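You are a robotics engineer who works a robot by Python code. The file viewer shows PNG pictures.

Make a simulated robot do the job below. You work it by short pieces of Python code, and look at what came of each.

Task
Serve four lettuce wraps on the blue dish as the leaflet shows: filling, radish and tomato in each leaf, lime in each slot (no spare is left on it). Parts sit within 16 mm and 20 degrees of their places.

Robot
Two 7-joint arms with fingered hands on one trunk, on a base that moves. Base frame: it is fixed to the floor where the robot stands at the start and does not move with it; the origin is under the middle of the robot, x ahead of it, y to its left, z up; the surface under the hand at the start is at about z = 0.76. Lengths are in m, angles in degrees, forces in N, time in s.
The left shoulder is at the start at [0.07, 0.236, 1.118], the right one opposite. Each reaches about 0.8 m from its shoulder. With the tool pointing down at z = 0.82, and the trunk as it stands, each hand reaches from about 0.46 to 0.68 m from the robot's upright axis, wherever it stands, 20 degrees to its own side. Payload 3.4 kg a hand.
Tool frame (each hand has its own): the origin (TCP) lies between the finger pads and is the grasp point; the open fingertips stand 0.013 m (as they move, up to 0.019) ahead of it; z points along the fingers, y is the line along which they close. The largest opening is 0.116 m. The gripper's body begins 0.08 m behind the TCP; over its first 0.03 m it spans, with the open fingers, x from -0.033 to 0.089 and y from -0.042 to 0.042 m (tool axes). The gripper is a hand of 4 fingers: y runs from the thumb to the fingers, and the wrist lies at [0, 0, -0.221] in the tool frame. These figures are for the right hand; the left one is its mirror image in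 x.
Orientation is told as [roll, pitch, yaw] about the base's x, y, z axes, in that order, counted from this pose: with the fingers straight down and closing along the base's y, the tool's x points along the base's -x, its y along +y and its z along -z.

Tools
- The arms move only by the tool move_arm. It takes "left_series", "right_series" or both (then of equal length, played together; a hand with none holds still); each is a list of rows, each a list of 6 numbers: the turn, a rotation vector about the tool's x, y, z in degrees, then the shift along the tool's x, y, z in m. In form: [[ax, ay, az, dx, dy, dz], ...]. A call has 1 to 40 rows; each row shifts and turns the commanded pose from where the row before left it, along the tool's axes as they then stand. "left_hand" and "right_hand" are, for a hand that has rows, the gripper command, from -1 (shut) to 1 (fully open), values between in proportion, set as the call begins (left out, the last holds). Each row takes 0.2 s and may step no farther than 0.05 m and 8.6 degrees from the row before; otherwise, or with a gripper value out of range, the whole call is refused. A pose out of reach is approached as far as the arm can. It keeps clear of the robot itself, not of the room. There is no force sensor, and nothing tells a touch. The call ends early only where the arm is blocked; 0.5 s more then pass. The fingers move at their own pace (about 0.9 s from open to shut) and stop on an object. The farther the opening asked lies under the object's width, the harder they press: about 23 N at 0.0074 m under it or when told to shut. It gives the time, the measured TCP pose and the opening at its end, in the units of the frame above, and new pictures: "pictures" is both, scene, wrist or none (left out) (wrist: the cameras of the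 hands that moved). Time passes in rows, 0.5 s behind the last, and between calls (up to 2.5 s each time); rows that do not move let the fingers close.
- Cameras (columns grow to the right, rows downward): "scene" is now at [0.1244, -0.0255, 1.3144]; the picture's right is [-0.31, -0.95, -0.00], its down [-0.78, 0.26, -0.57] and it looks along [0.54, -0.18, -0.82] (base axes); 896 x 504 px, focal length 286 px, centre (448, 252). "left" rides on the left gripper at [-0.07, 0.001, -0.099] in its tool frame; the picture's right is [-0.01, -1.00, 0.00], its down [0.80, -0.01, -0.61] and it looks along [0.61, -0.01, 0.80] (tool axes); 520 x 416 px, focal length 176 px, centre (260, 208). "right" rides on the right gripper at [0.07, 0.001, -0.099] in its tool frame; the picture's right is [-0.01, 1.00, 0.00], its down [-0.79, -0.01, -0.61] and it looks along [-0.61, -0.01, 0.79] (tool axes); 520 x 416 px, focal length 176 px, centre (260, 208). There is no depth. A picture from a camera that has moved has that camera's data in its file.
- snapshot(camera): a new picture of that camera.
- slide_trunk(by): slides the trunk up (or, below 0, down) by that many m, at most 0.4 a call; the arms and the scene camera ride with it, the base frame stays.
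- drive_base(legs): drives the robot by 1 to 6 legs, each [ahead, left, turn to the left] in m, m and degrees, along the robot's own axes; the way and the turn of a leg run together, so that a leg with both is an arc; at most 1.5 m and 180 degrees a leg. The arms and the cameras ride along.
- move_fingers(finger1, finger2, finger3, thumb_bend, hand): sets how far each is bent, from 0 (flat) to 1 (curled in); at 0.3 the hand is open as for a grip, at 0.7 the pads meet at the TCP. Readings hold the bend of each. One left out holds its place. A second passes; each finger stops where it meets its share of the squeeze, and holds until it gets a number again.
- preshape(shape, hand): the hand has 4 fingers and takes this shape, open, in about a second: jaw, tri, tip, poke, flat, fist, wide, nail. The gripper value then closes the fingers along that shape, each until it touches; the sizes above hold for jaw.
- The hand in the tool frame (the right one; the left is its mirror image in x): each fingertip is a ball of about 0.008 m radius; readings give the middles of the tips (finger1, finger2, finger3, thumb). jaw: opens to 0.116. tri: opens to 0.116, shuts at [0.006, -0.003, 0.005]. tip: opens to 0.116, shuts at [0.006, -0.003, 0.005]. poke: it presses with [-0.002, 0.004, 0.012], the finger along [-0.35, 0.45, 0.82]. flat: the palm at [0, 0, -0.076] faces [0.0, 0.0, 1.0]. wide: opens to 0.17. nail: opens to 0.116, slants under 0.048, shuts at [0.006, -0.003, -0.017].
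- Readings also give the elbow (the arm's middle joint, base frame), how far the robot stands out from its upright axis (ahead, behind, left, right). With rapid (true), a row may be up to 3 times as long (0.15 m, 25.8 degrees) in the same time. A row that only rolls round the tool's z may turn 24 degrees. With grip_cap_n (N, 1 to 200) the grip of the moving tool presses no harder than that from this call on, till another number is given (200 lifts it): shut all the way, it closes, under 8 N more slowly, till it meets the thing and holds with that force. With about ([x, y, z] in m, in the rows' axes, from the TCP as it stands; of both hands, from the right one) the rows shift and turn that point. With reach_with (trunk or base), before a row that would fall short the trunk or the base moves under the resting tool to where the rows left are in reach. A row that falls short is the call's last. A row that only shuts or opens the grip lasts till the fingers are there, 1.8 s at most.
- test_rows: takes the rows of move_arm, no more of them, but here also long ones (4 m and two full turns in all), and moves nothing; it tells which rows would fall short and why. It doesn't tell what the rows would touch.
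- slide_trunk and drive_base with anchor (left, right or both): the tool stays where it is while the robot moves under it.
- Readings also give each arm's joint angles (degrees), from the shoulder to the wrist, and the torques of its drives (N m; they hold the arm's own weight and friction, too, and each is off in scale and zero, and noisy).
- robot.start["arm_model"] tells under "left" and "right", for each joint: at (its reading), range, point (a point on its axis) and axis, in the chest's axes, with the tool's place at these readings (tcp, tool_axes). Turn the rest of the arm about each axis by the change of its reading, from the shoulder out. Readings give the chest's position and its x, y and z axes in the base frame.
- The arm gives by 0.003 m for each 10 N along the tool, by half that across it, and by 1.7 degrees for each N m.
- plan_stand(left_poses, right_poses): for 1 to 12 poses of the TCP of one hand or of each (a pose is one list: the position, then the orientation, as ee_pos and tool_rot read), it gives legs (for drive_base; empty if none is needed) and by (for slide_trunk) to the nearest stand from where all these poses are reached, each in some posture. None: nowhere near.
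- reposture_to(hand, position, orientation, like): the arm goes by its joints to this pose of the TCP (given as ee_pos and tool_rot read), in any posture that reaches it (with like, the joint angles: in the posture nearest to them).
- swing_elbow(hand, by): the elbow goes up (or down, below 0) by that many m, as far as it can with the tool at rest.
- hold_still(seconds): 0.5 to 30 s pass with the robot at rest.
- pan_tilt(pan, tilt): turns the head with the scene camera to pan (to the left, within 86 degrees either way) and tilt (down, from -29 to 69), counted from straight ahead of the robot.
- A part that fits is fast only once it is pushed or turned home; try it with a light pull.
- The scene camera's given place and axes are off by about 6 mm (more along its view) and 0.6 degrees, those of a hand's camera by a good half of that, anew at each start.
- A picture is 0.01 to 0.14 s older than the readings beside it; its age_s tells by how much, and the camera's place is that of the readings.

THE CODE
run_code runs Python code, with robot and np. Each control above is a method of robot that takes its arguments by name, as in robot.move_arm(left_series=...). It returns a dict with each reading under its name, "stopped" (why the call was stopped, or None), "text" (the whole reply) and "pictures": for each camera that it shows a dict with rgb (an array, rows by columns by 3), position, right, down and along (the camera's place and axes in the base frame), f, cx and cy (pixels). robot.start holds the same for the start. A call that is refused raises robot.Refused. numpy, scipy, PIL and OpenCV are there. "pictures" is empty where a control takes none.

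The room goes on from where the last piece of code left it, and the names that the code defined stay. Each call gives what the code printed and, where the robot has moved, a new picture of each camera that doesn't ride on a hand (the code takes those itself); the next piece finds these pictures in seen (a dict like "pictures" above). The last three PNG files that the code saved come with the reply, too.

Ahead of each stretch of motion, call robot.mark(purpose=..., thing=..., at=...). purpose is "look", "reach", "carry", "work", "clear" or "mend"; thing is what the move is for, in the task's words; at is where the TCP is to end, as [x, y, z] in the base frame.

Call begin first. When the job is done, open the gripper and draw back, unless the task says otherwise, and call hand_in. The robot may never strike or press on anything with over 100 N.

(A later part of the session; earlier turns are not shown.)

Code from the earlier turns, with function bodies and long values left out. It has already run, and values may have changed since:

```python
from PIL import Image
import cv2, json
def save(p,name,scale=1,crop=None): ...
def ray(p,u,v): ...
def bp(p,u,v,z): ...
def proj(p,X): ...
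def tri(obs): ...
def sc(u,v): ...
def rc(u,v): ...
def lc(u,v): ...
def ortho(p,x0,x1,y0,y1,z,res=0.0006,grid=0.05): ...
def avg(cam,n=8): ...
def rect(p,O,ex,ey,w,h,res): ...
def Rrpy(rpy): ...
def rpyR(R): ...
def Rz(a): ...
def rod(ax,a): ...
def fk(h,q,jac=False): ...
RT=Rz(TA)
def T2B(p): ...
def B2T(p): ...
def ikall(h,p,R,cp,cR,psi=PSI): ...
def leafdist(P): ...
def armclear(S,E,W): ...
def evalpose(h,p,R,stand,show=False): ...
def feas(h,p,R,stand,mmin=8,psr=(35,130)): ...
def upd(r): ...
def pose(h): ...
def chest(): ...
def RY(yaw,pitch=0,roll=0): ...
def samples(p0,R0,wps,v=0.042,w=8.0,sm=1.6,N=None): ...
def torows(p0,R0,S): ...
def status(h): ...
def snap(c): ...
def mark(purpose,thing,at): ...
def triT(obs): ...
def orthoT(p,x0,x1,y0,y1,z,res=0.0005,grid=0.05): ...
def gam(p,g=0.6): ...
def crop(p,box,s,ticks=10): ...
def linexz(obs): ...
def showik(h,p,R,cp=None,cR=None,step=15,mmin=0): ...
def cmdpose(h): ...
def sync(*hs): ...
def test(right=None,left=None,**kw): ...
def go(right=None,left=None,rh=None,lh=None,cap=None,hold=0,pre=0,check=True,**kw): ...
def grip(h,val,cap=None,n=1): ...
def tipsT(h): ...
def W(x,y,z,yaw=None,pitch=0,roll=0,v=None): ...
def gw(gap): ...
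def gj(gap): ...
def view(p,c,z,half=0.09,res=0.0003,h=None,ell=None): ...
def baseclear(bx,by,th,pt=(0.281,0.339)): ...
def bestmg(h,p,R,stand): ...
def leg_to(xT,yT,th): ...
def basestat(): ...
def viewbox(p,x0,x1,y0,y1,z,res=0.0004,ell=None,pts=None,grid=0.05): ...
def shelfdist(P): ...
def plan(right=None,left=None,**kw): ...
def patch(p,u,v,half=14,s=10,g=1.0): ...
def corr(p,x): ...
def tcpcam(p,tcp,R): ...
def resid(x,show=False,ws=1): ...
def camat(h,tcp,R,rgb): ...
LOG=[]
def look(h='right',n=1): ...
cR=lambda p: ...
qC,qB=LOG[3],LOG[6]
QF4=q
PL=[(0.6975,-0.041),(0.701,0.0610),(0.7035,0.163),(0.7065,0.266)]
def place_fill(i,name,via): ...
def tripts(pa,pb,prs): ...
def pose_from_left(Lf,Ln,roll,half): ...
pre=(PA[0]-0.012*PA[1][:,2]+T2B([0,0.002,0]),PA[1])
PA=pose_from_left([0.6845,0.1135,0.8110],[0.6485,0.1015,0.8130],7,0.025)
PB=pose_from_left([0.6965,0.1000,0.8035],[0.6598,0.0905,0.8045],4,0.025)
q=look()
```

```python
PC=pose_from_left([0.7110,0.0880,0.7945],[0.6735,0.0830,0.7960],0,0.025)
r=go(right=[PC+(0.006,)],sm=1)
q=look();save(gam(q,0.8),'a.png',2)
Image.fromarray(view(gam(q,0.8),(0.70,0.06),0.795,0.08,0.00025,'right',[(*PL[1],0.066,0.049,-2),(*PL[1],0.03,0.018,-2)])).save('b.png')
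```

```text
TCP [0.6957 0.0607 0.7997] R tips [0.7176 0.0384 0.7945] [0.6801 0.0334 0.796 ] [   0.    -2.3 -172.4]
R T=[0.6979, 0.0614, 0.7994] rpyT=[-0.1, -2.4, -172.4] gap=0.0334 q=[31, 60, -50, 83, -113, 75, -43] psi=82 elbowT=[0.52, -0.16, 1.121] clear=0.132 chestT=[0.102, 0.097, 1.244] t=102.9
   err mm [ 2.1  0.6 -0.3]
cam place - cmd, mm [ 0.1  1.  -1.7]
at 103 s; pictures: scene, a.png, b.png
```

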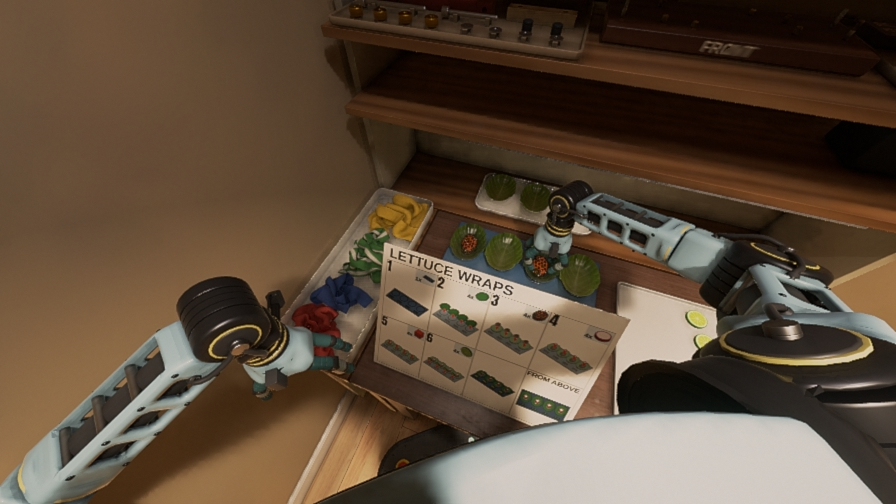

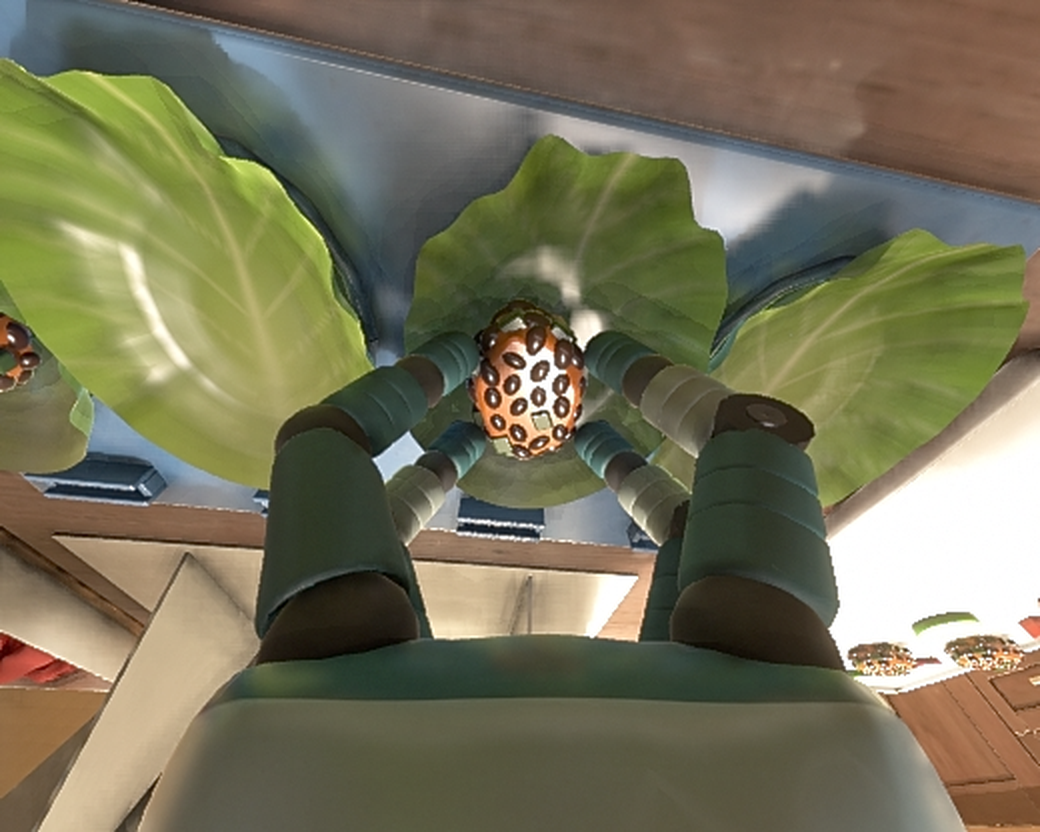

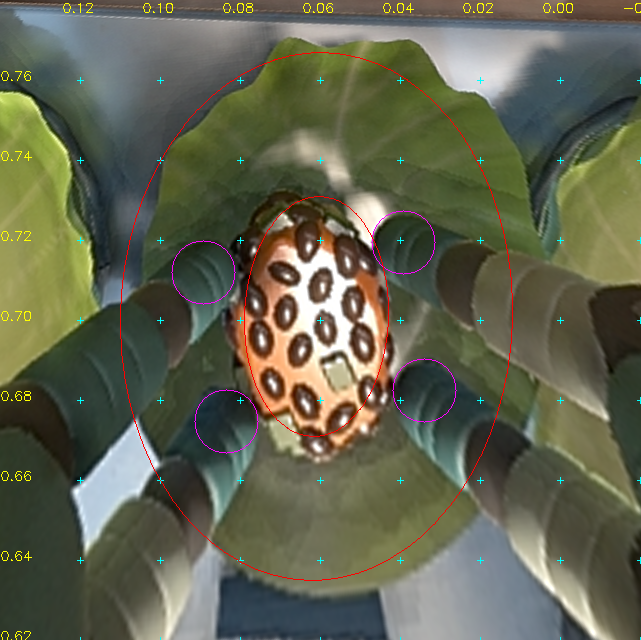

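```python
r=go(right=[W(0.7015,0.057,0.7965,178,v=0.005),W(0.7015,0.0615,0.7955,178,v=0.005)],sm=1,w=4)
q1=look()
mark('clear','second filling',T2B([0.676,0.06,0.831]))
r=grip('right',gw(0.044))
r=go(right=[W(0.7015,0.0615,0.807,178,v=0.012),W(0.676,0.058,0.831,178,v=0.025)])
q=look();save(gam(q,0.8),'a.png',2)
Image.fromarray(np.hstack([view(gam(q1,0.8),(0.70,0.06),0.795,0.08,0.00025,None,[(*PL[1],0.066,0.049,-2),(*PL[1],0.03,0.018,-2)])[:640],viewbox(gam(q,0.8),0.62,0.78,-0.11,0.22,0.80,0.00025,[(*p,0.066,0.049,-2) for p in PL],grid=0.02)[:640]])).save('b.png')
```

```text
R T=[0.7011, 0.0607, 0.797] rpyT=[0.2, -0.1, 177.9] gap=0.0335 q=[30, 59, -49, 83, -115, 73, -32] psi=82 elbowT=[0.519, -0.162, 1.117] clear=0.129 chestT=[0.101, 0.096, 1.245] t=104.2
   err mm [-0.4 -0.8  1.5]
cam place - cmd, mm [-0.2 -0.8 -0.6]
gap 0.0376 tips [[0.0187, 0.0236, 0.0043], [-0.0191, 0.0238, 0.004], [-0.0195, -0.0244, 0.0041], [0.0177, -0.0269, 0.0039]] 
R T=[0.6769, 0.0588, 0.832] rpyT=[0.1, 0.0, 177.9] gap=0.0434 q=[28, 66, -48, 96, -113, 76, -26] psi=84 elbowT=[0.516, -0.187, 1.139] clear=0.142 chestT=[0.102, 0.097, 1.244] t=106.9
   err mm [0.9 0.8 1. ]
cam place - cmd, mm [0.1 0.1 0.3]
at 107 s; pictures: scene, a.png, b.png
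```

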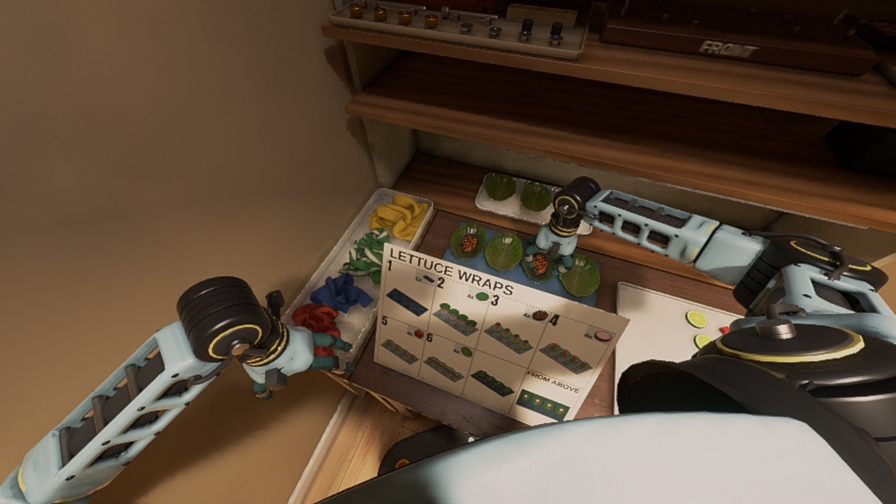

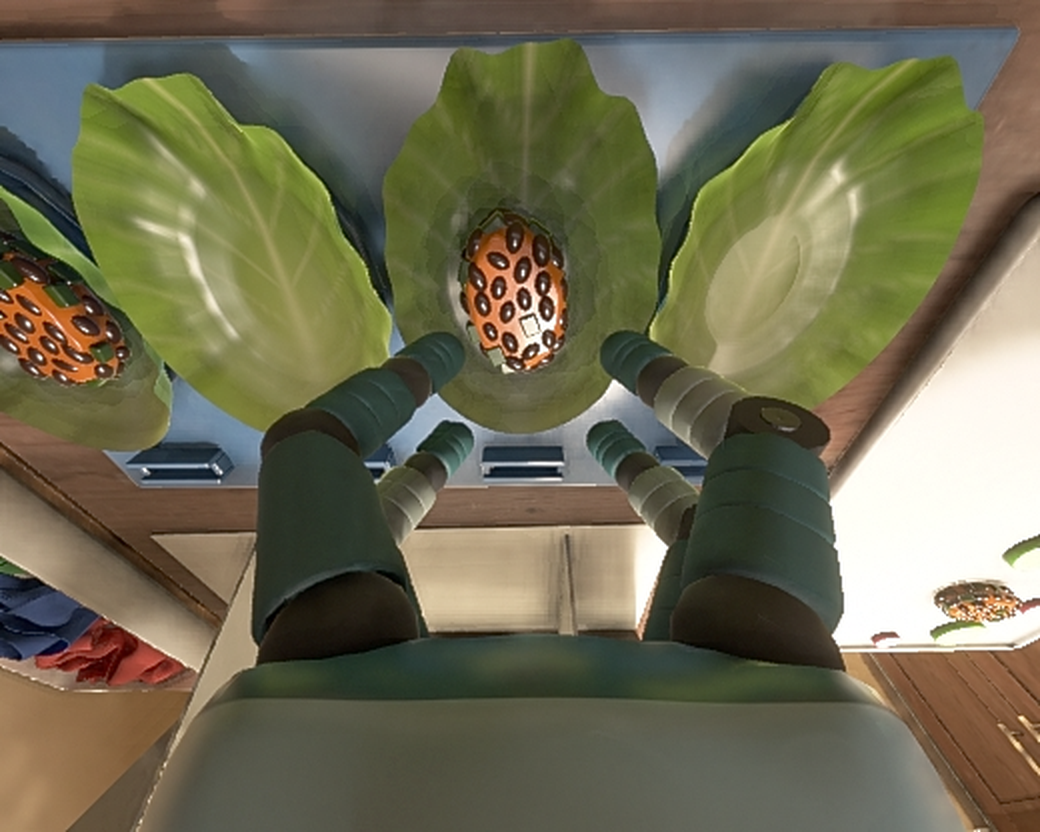

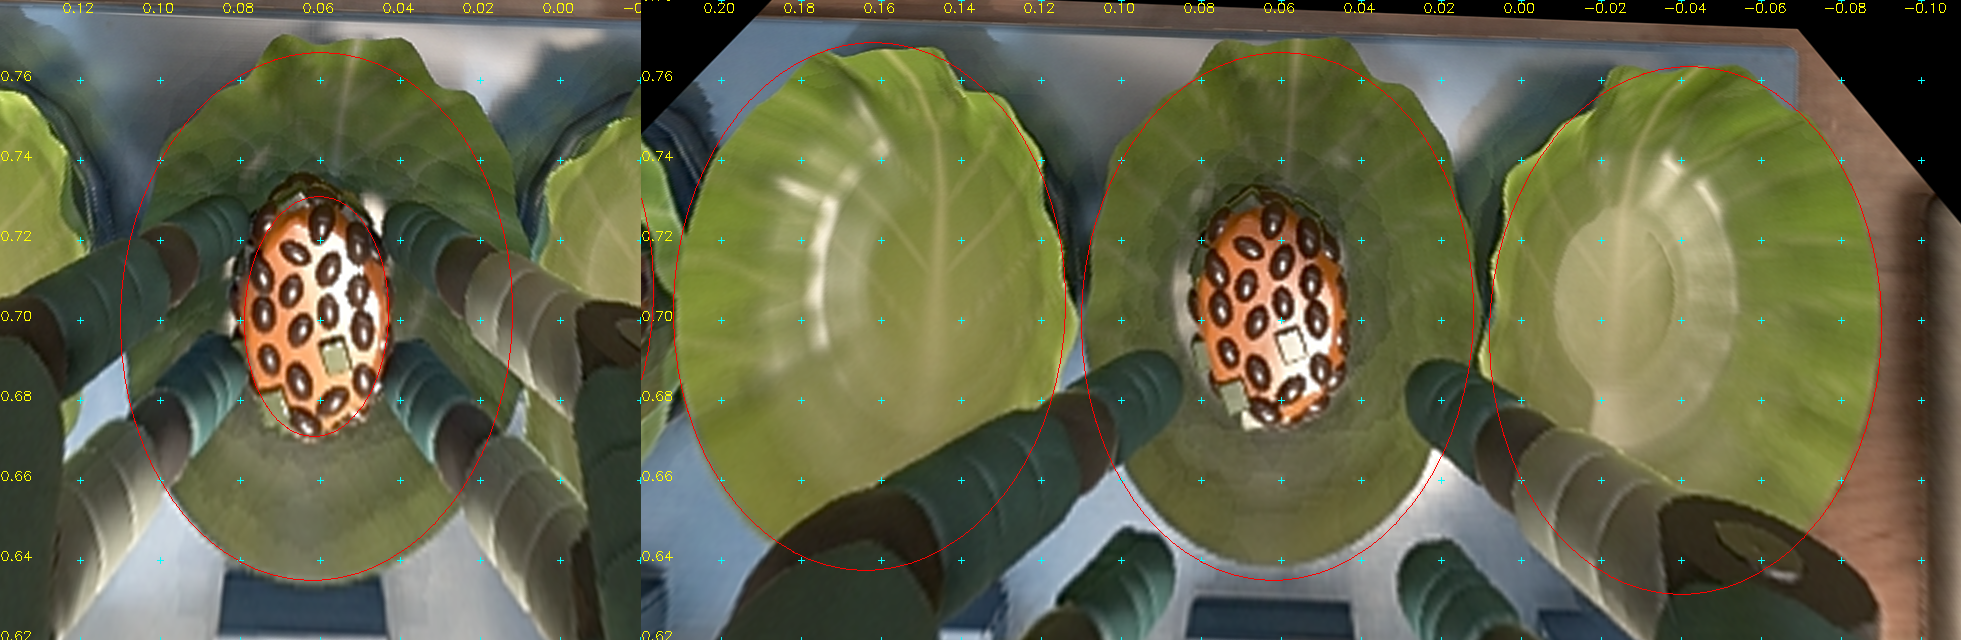

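```python
mark('reach','third filling',T2B([0.432,-0.424,0.78]))
r=go(right=[W(0.66,-0.12,0.83,160),W(0.433,-0.424,0.812,88)],rh=gw(0.052))
q=look();QF2=q;save(q,'a.png',2)
Image.fromarray(np.hstack([view(p,(0.433,-0.424),0.782,0.05,0.00018,None,[(0.433,-0.424,0.033,0.021,88)])[:555] for p in (q,QF4,qB)])).save('b.png')
```

```text
R T=[0.4329, -0.4234, 0.8105] rpyT=[0.1, -0.1, 88.0] gap=0.0512 q=[55, 125, -138, 90, -32, 23, -45] psi=167 elbowT=[0.349, -0.308, 1.304] clear=0.274 chestT=[0.101, 0.096, 1.24] t=110.6
   err mm [-0.1  0.6 -1.5]
cam place - cmd, mm [ 0.6 -1.  -1.3]
at 111 s; pictures: scene, a.png, b.png
```

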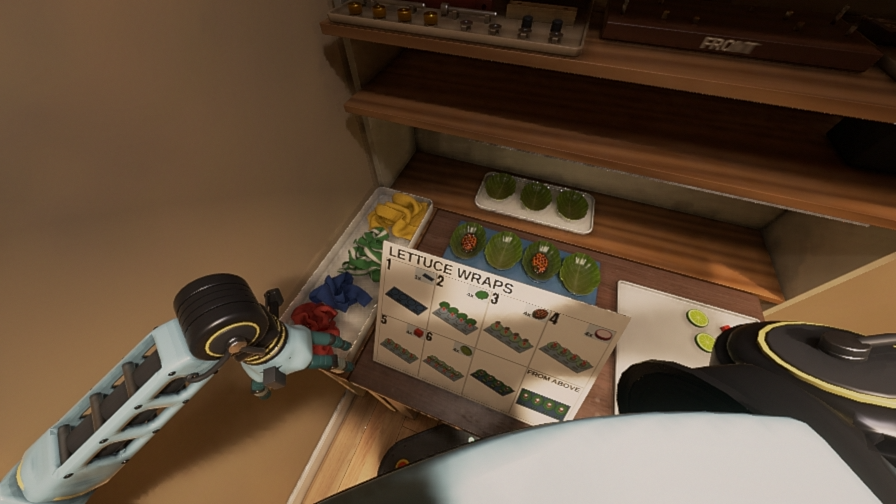

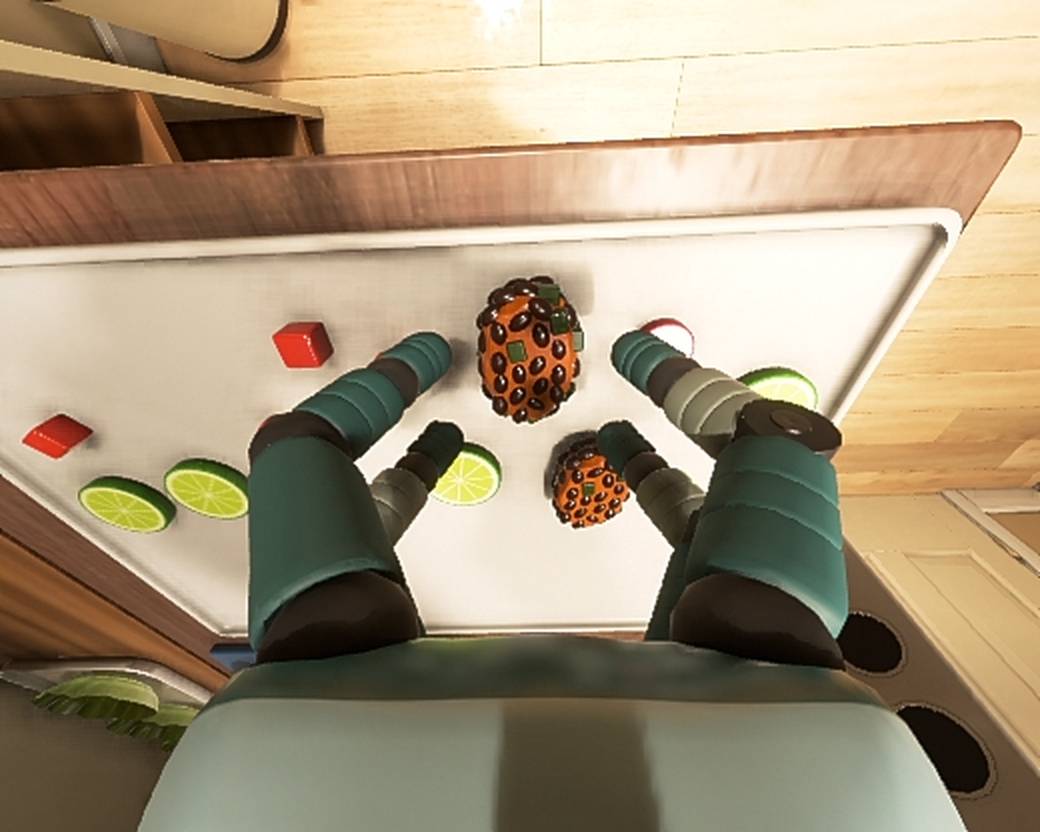

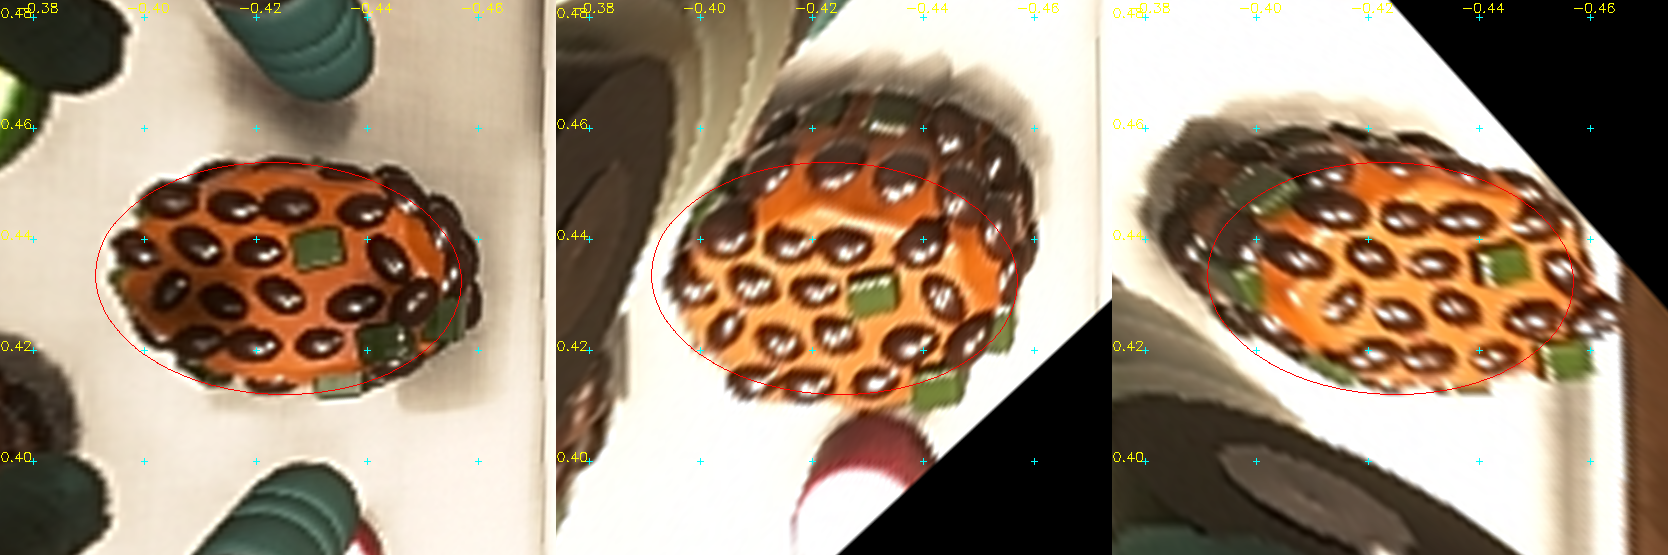

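```python
r=go(right=[W(0.4335,-0.4252,0.7805,88.5,v=0.014)])
r=grip('right',-1,cap=4)
qa=look()
mark('carry','third filling',T2B([*PL[2],0.797]))
r=go(right=[W(0.4335,-0.4252,0.797,88.5,v=0.012),W(0.46,-0.40,0.818,95,v=0.025),W(0.62,-0.22,0.828,160)])
q=look();Image.fromarray(np.hstack([crop(p,(190,120,340,270),5,0) for p in (qa,q)])).save('a.png')
```

```text
R T=[0.4353, -0.4254, 0.7803] rpyT=[0.2, -0.3, 88.5] gap=0.0512 q=[64, 121, -146, 84, -31, 22, -47] psi=168 elbowT=[0.356, -0.311, 1.276] clear=0.274 chestT=[0.101, 0.096, 1.24] t=111.9
   err mm [ 1.8 -0.2 -0.2]
gap 0.0322 tips [[0.0188, 0.0241, 0.0042], [-0.019, 0.0239, 0.0045], [-0.0189, -0.0241, 0.0039], [0.0175, -0.0244, 0.0046]] 
cam place - cmd, mm [ 1.3 -1.3 -1.7]
R T=[0.6211, -0.2205, 0.8283] rpyT=[-0.1, -0.1, 160.0] gap=0.0326 q=[23, 110, -81, 102, -75, 33, -45] psi=144 elbowT=[0.452, -0.267, 1.302] clear=0.228 chestT=[0.102, 0.096, 1.238] t=117.2
   err mm [ 1.1 -0.5  0.3]
cam place - cmd, mm [-0.  -0.9 -0.4]
at 117 s; pictures: scene, a.png
```

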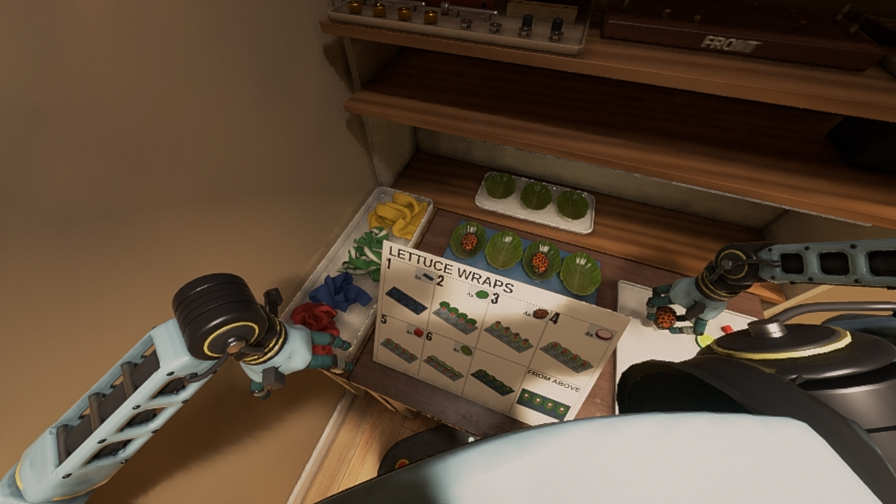

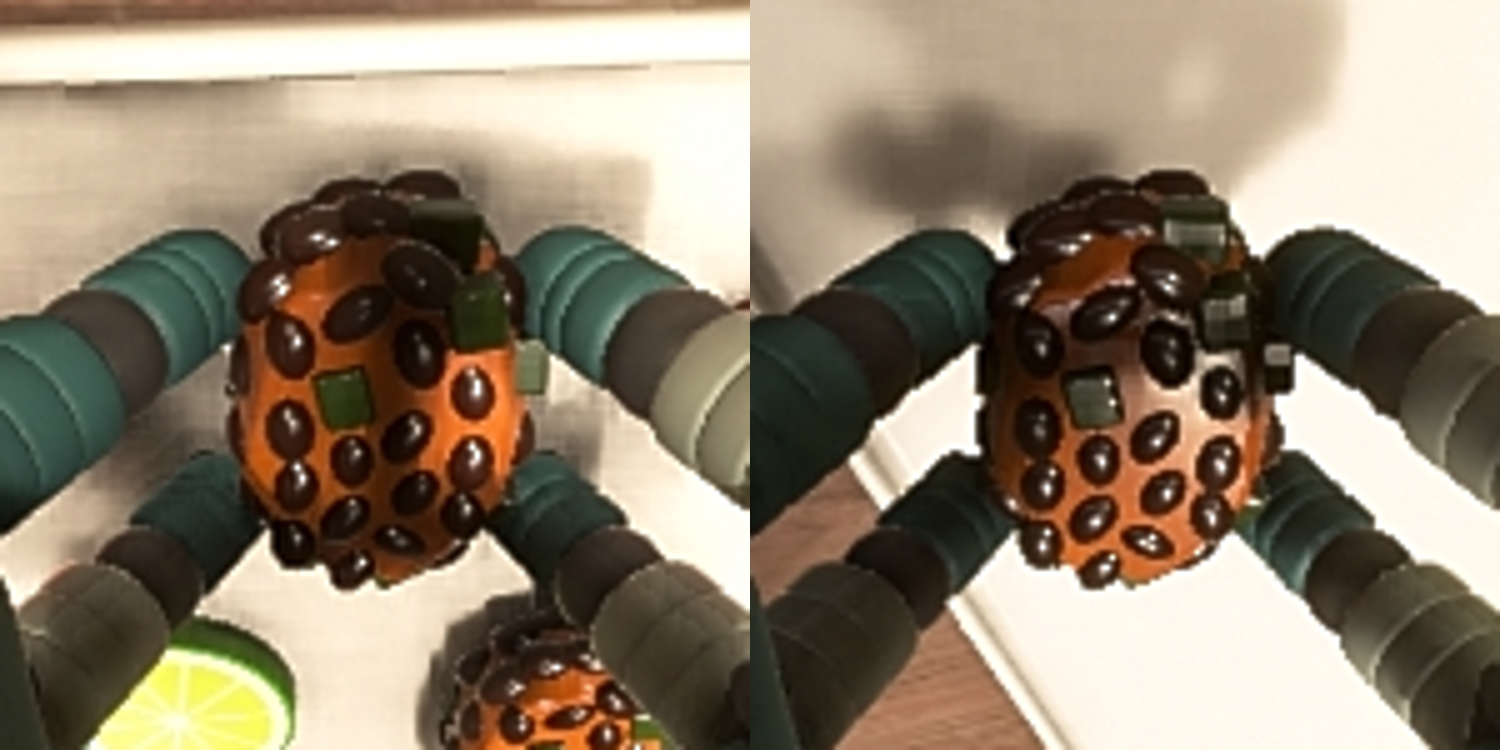

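```python
def place_fill(i,name,via):
    x,y=PL[i]
    mark('carry',name,T2B([x,y,0.7965]))
    go(right=via+[W(0.675,y-0.02,0.831,178),W(0.684,y,0.82,178,v=0.02),W(x-0.001,y,0.806,178,v=0.018),W(x-0.001,y,0.7965,178,v=0.008)])
    return look()
q=place_fill(2,'third filling',[W(0.662,-0.12,0.833,178)])
save(q,'a.png',2)
Image.fromarray(view(gam(q,0.8),PL[2],0.80,0.08,0.00025,None,[(*PL[2],0.066,0.049,-2),(*PL[2],0.03,0.019,-2)])).save('b.png')
```

```text
R T=[0.7032, 0.1637, 0.7976] rpyT=[-0.2, 0.1, 177.8] gap=0.0325 q=[46, 45, -62, 73, -117, 76, -26] psi=76 elbowT=[0.538, -0.081, 1.106] clear=0.112 chestT=[0.103, 0.097, 1.238] t=120.6
   err mm [0.7 0.7 1.1]
cam place - cmd, mm [ 0.7  0.2 -0.1]
at 121 s; pictures: scene, a.png, b.png
```

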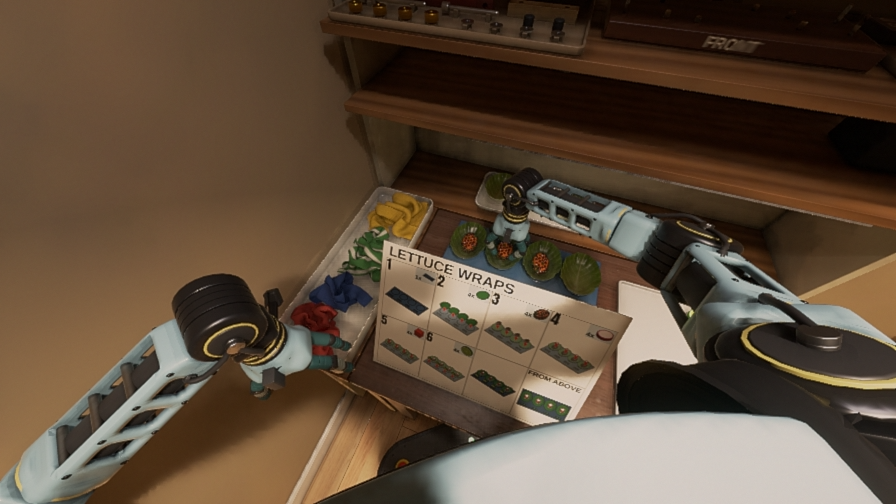

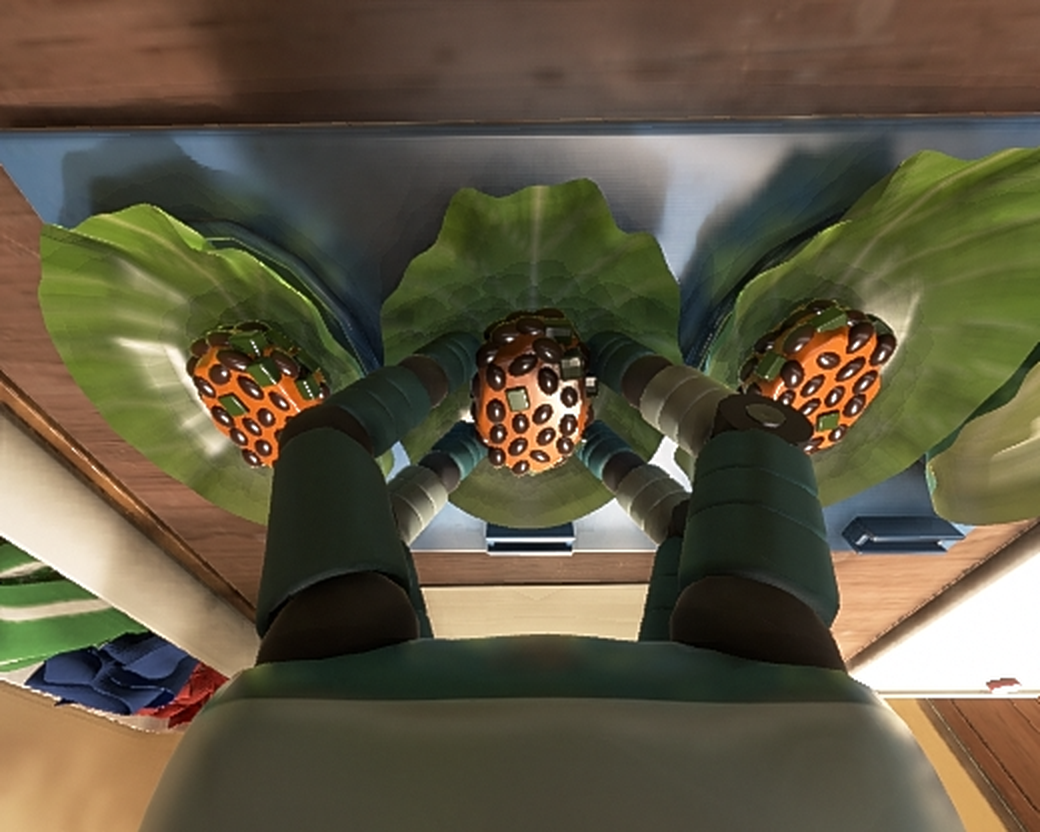

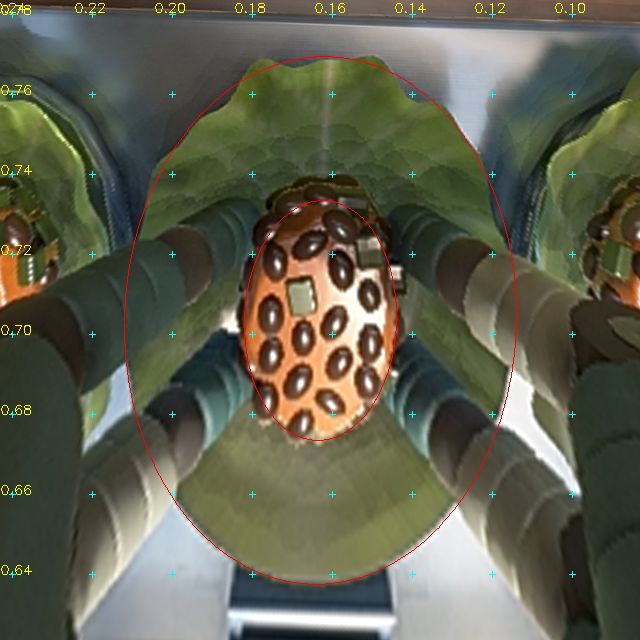

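```python
mark('clear','third filling',T2B([0.676,0.16,0.831]))
r=grip('right',gw(0.046))
q1=look()
Image.fromarray(view(gam(q1,0.8),PL[2],0.795,0.08,0.00025,None,[(*PL[2],0.066,0.049,-2),(*PL[2],0.03,0.019,-2)])).save('b.png')
path=[W(0.7025,0.163,0.807,178,v=0.012),W(0.676,0.158,0.831,178,v=0.025),W(0.65,-0.13,0.83,150),W(0.402,-0.345,0.812,80)]
test(right=path+[W(0.402,-0.345,0.7805,80)])
test(right=path+[W(0.402,-0.345,0.7805,80),W(0.402,-0.345,0.80,80),W(0.45,-0.32,0.82,90),W(0.62,-0.2,0.83,160)])
```

```text
gap 0.0456 tips [[0.0196, 0.0296, 0.0041], [-0.0196, 0.0297, 0.0055], [-0.0188, -0.0303, 0.0048], [0.0189, -0.0303, 0.0037]] 
cam place - cmd, mm [0.1 0.3 1.9]
{'right_series': 21} every row is in reach
{'right_series': 31} every row is in reach
at 122 s; pictures: scene, b.png
```

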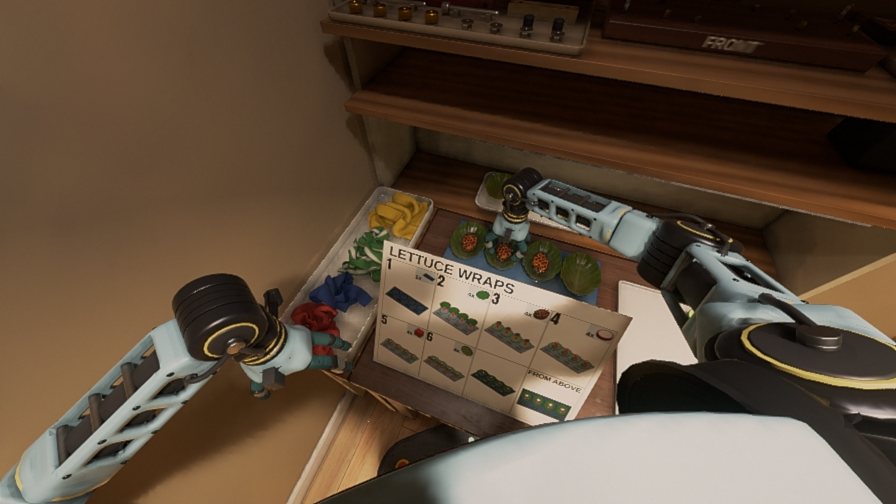

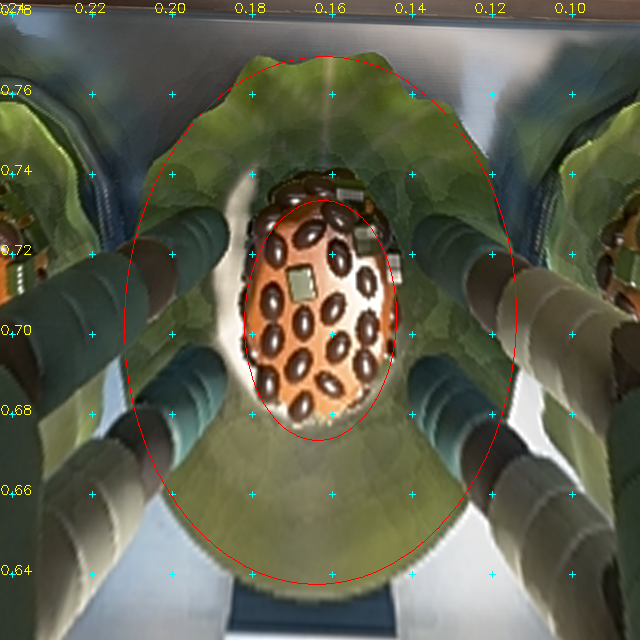

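```python
mark('reach','fourth filling',T2B([0.402,-0.345,0.7805]))
r=go(right=path)
q=look();QF1=q;save(q,'a.png',2)
Image.fromarray(np.hstack([view(QF2,(0.4335,-0.4252),0.786,0.05,0.00018,None,[(0.4335,-0.4252,0.033,0.021,88.5)])[:555],view(q,(0.402,-0.345),0.786,0.05,0.00018,None,[(0.402,-0.345,0.033,0.021,80)])[:555]])).save('b.png')
```

```text
R T=[0.4025, -0.3439, 0.8122] rpyT=[0.3, -0.1, 79.9] gap=0.0471 q=[46, 129, -133, 111, -60, 10, -7] psi=170 elbowT=[0.346, -0.3, 1.333] clear=0.272 chestT=[0.102, 0.096, 1.238] t=127.1
   err mm [0.5 1.1 0.2]
cam place - cmd, mm [ 1.   0.1 -1.3]
at 127 s; pictures: scene, a.png, b.png
```

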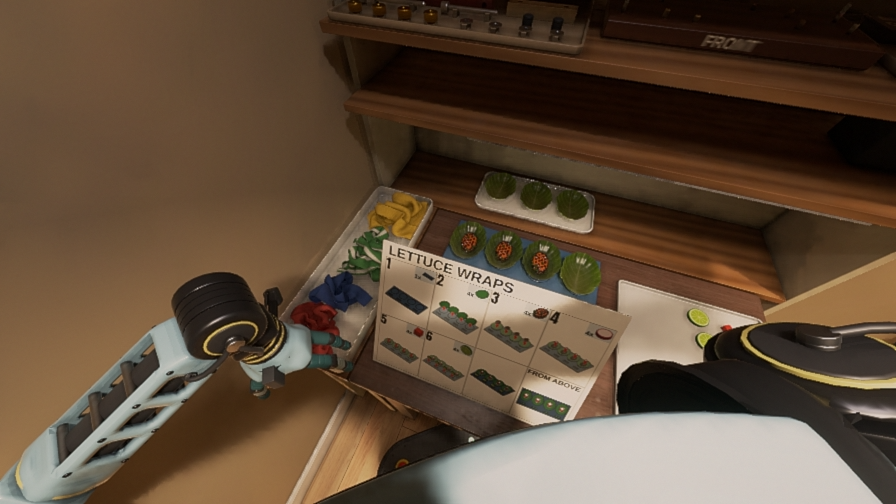

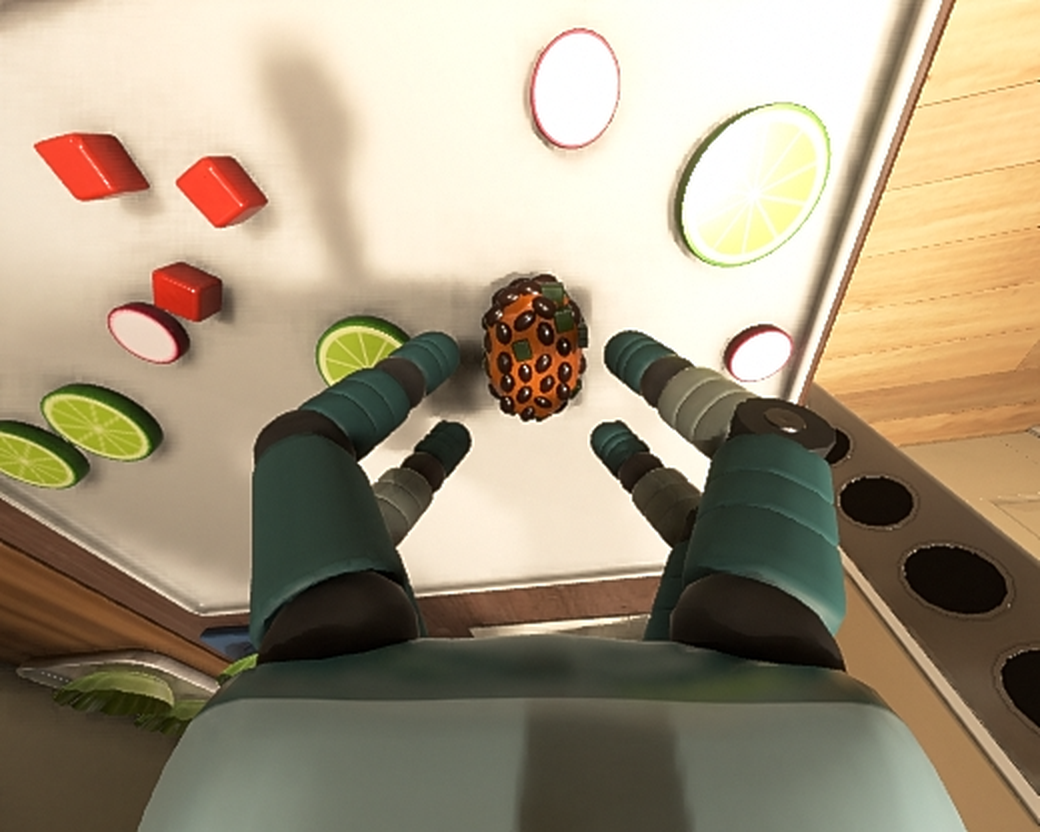

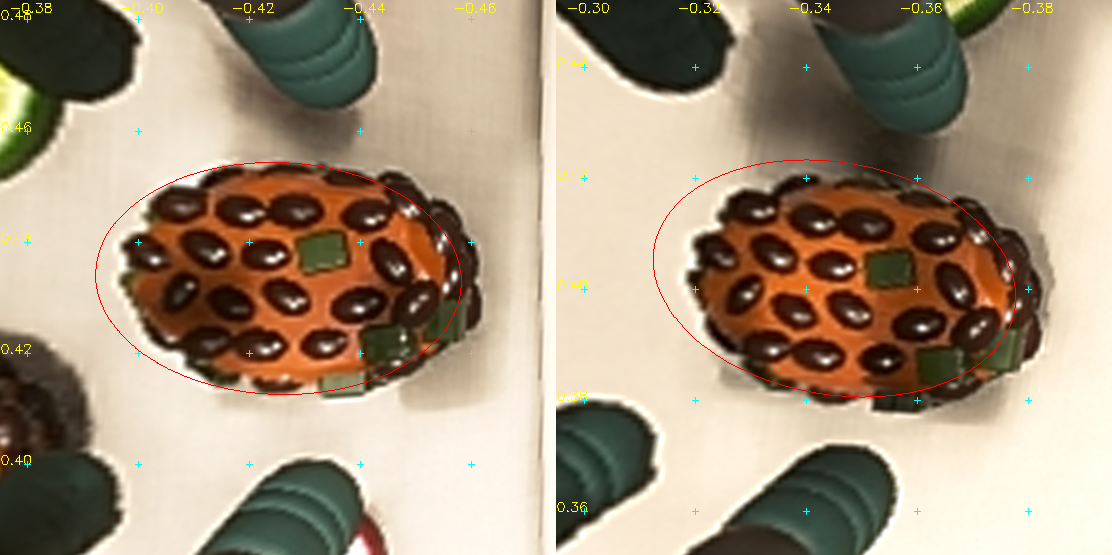

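```python
r=go(right=[W(0.400,-0.3468,0.797,82,v=0.014),W(0.400,-0.3468,0.7808,82,v=0.014)])
r=grip('right',-1,cap=4)
qa=look()
q=place_fill(0,'fourth filling',[W(0.400,-0.3468,0.797,82,v=0.012),W(0.44,-0.325,0.818,92,v=0.03),W(0.64,-0.16,0.83,165)])
save(q,'a.png',2)
Image.fromarray(view(gam(q,0.8),PL[0],0.80,0.08,0.00025,None,[(*PL[0],0.066,0.049,-2),(*PL[0],0.03,0.019,-2)])).save('b.png')
```

```text
R T=[0.4008, -0.346, 0.7801] rpyT=[0.1, 0.2, 82.0] gap=0.0471 q=[51, 123, -140, 106, -60, 7, -8] psi=172 elbowT=[0.357, -0.304, 1.302] clear=0.272 chestT=[0.102, 0.096, 1.238] t=128.4
   err mm [ 0.8  0.8 -0.7]
gap 0.0325 tips [[0.0194, 0.0231, 0.0038], [-0.0188, 0.0252, 0.0042], [-0.0186, -0.0239, 0.0047], [0.0192, -0.0229, 0.0049]] 
cam place - cmd, mm [ 1.5  0.3 -0. ]
R T=[0.6984, -0.0393, 0.7973] rpyT=[-0.3, -0.0, 177.7] gap=0.0320 q=[37, 80, -70, 90, -100, 58, -38] psi=107 elbowT=[0.508, -0.218, 1.185] clear=0.173 chestT=[0.102, 0.097, 1.238] t=134.1
   err mm [1.9 1.7 0.8]
cam place - cmd, mm [ 1.4 -0.6  0.5]
at 134 s; pictures: scene, a.png, b.png
```

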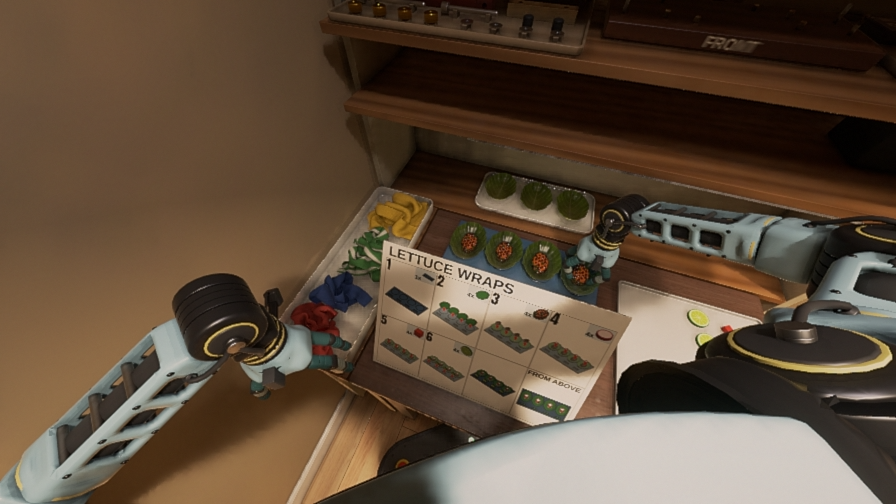

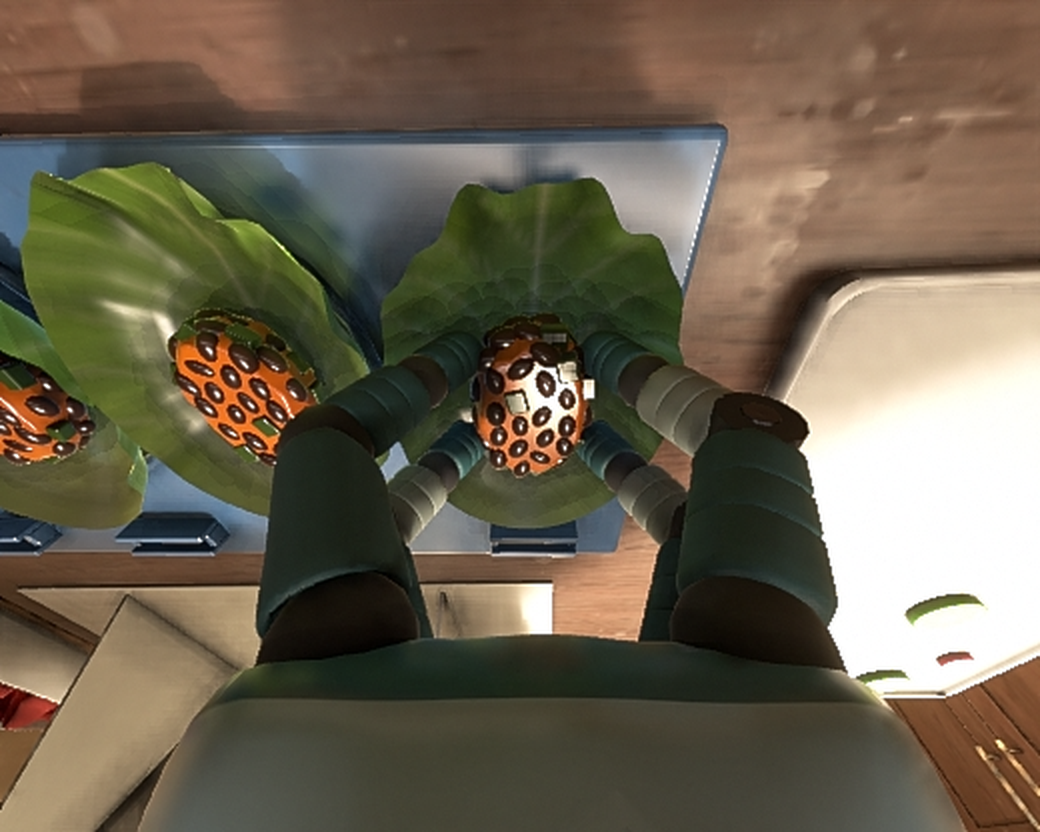

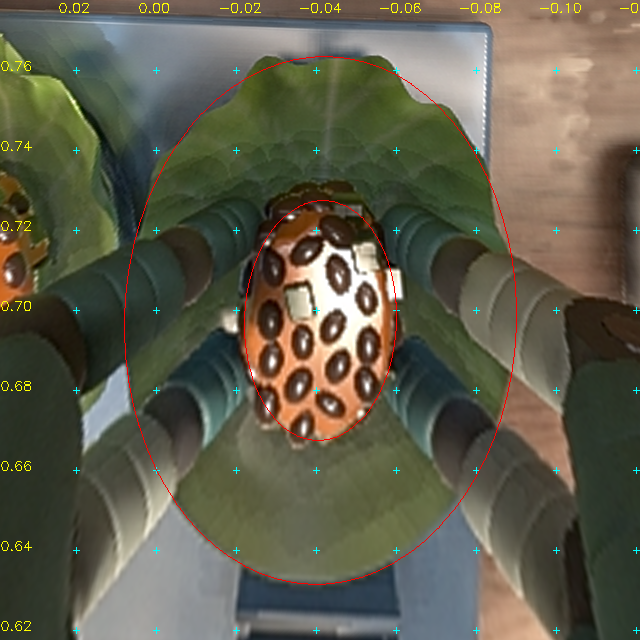

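```python
mark('clear','fourth filling',T2B([0.676,-0.05,0.831]))
r=grip('right',gw(0.046))
q1=look()
LIM=[[0.3195,-0.3894],[0.4719,-0.3503],[0.6242,-0.3422],[0.6844,-0.3303]]
def hub(p,X,z=0.774):
    c=np.array([X[0],X[1],z]);uv=proj(p,T2B(c))
    if (T2B(c)-p['position'])@p['along']<0.05 or not(15<uv[0]<505 and 15<uv[1]<400): return None
    g=cv2.GaussianBlur(p['rgb'][:,:,2].astype(float),(0,0),0.7);gy,gx=np.gradient(g);V,U=np.mgrid[:416,:520]+0.5
    D=p['along']+p['right']*((U-260)/p['f'])[...,None]+p['down']*((V-208)/p['f'])[...,None];P=p['position']+D*((z-p['position'][2])/D[...,2])[...,None]
    for it in range(4):
        rr=np.linalg.norm(P-bp(p,*uv,z),axis=2);m=(rr<0.0135)&(rr>0.002)&(D[...,2]<0)
        if m.sum()<250: return None
        rgb=p['rgb'][m].astype(float)
        if ((rgb[:,1]>90)&(rgb[:,0]>70)&(rgb[:,1]>=rgb[:,0]-8)&(rgb[:,2]<rgb[:,1]-8)).mean()<0.9: return None
        A=np.stack([gx[m],gy[m]],1);b=gx[m]*U[m]+gy[m]*V[m];uv=np.linalg.lstsq(A,b,rcond=None)[0]
    e=np.sqrt(np.mean((A@uv-b)**2)/np.mean((A**2).sum(1)))/np.sqrt(m.sum())
    return (uv,e) if e<0.2 else None
OB2=[]
for k,p in enumerate(LOG):
    for i,X in enumerate(LIM):
        h=hub(p,X)
        if h: OB2.append((k,i,*h[0]));print(k,i,B2T(p['cmd'][0]).round(3),h[0].round(1),round(h[1],3),B2T(bp(p,*h[0],0.774))[:2].round(4))
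```

```text
gap 0.0458 tips [[0.0192, 0.0294, 0.0038], [-0.0188, 0.0307, 0.0039], [-0.0184, -0.0303, 0.0058], [0.0187, -0.0308, 0.0042]] 
cam place - cmd, mm [ 0.7 -0.6  0.2]
0 3 [ 0.668 -0.222  0.828] [388.5 155.2] 0.122 [ 0.6827 -0.3329]
3 2 [ 0.559 -0.224  0.826] [436.3  85.6] 0.094 [ 0.6248 -0.345 ]
6 1 [ 0.451 -0.225  0.824] [413.6 147.1] 0.091 [ 0.4742 -0.3511]
9 2 [ 0.612 -0.427  0.82 ] [252.9 238.6] 0.18 [ 0.6236 -0.3421]
10 2 [ 0.613 -0.428  0.786] [250.5 263.9] 0.181 [ 0.6237 -0.3413]
11 2 [ 0.613 -0.428  0.784] [250.5 266.2] 0.195 [ 0.6235 -0.3409]
15 1 [ 0.547 -0.324  0.812] [288.8 236.4] 0.186 [ 0.4735 -0.3494]
15 2 [ 0.547 -0.324  0.812] [291.8  62.8] 0.044 [ 0.6247 -0.342 ]
23 2 [ 0.433 -0.424  0.812] [104.1 247.8] 0.163 [ 0.626  -0.3401]
24 2 [ 0.434 -0.425  0.78 ] [ 82.2 271.2] 0.162 [ 0.6262 -0.3403]
25 2 [ 0.62  -0.22   0.828] [411.5 116.7] 0.076 [ 0.6235 -0.344 ]
28 2 [ 0.402 -0.345  0.812] [ 49.  214.7] 0.122 [ 0.6232 -0.344 ]
29 0 [ 0.4   -0.347  0.781] [402.6 117.1] 0.057 [ 0.3195 -0.3901]
at 136 s; pictures: scene
```

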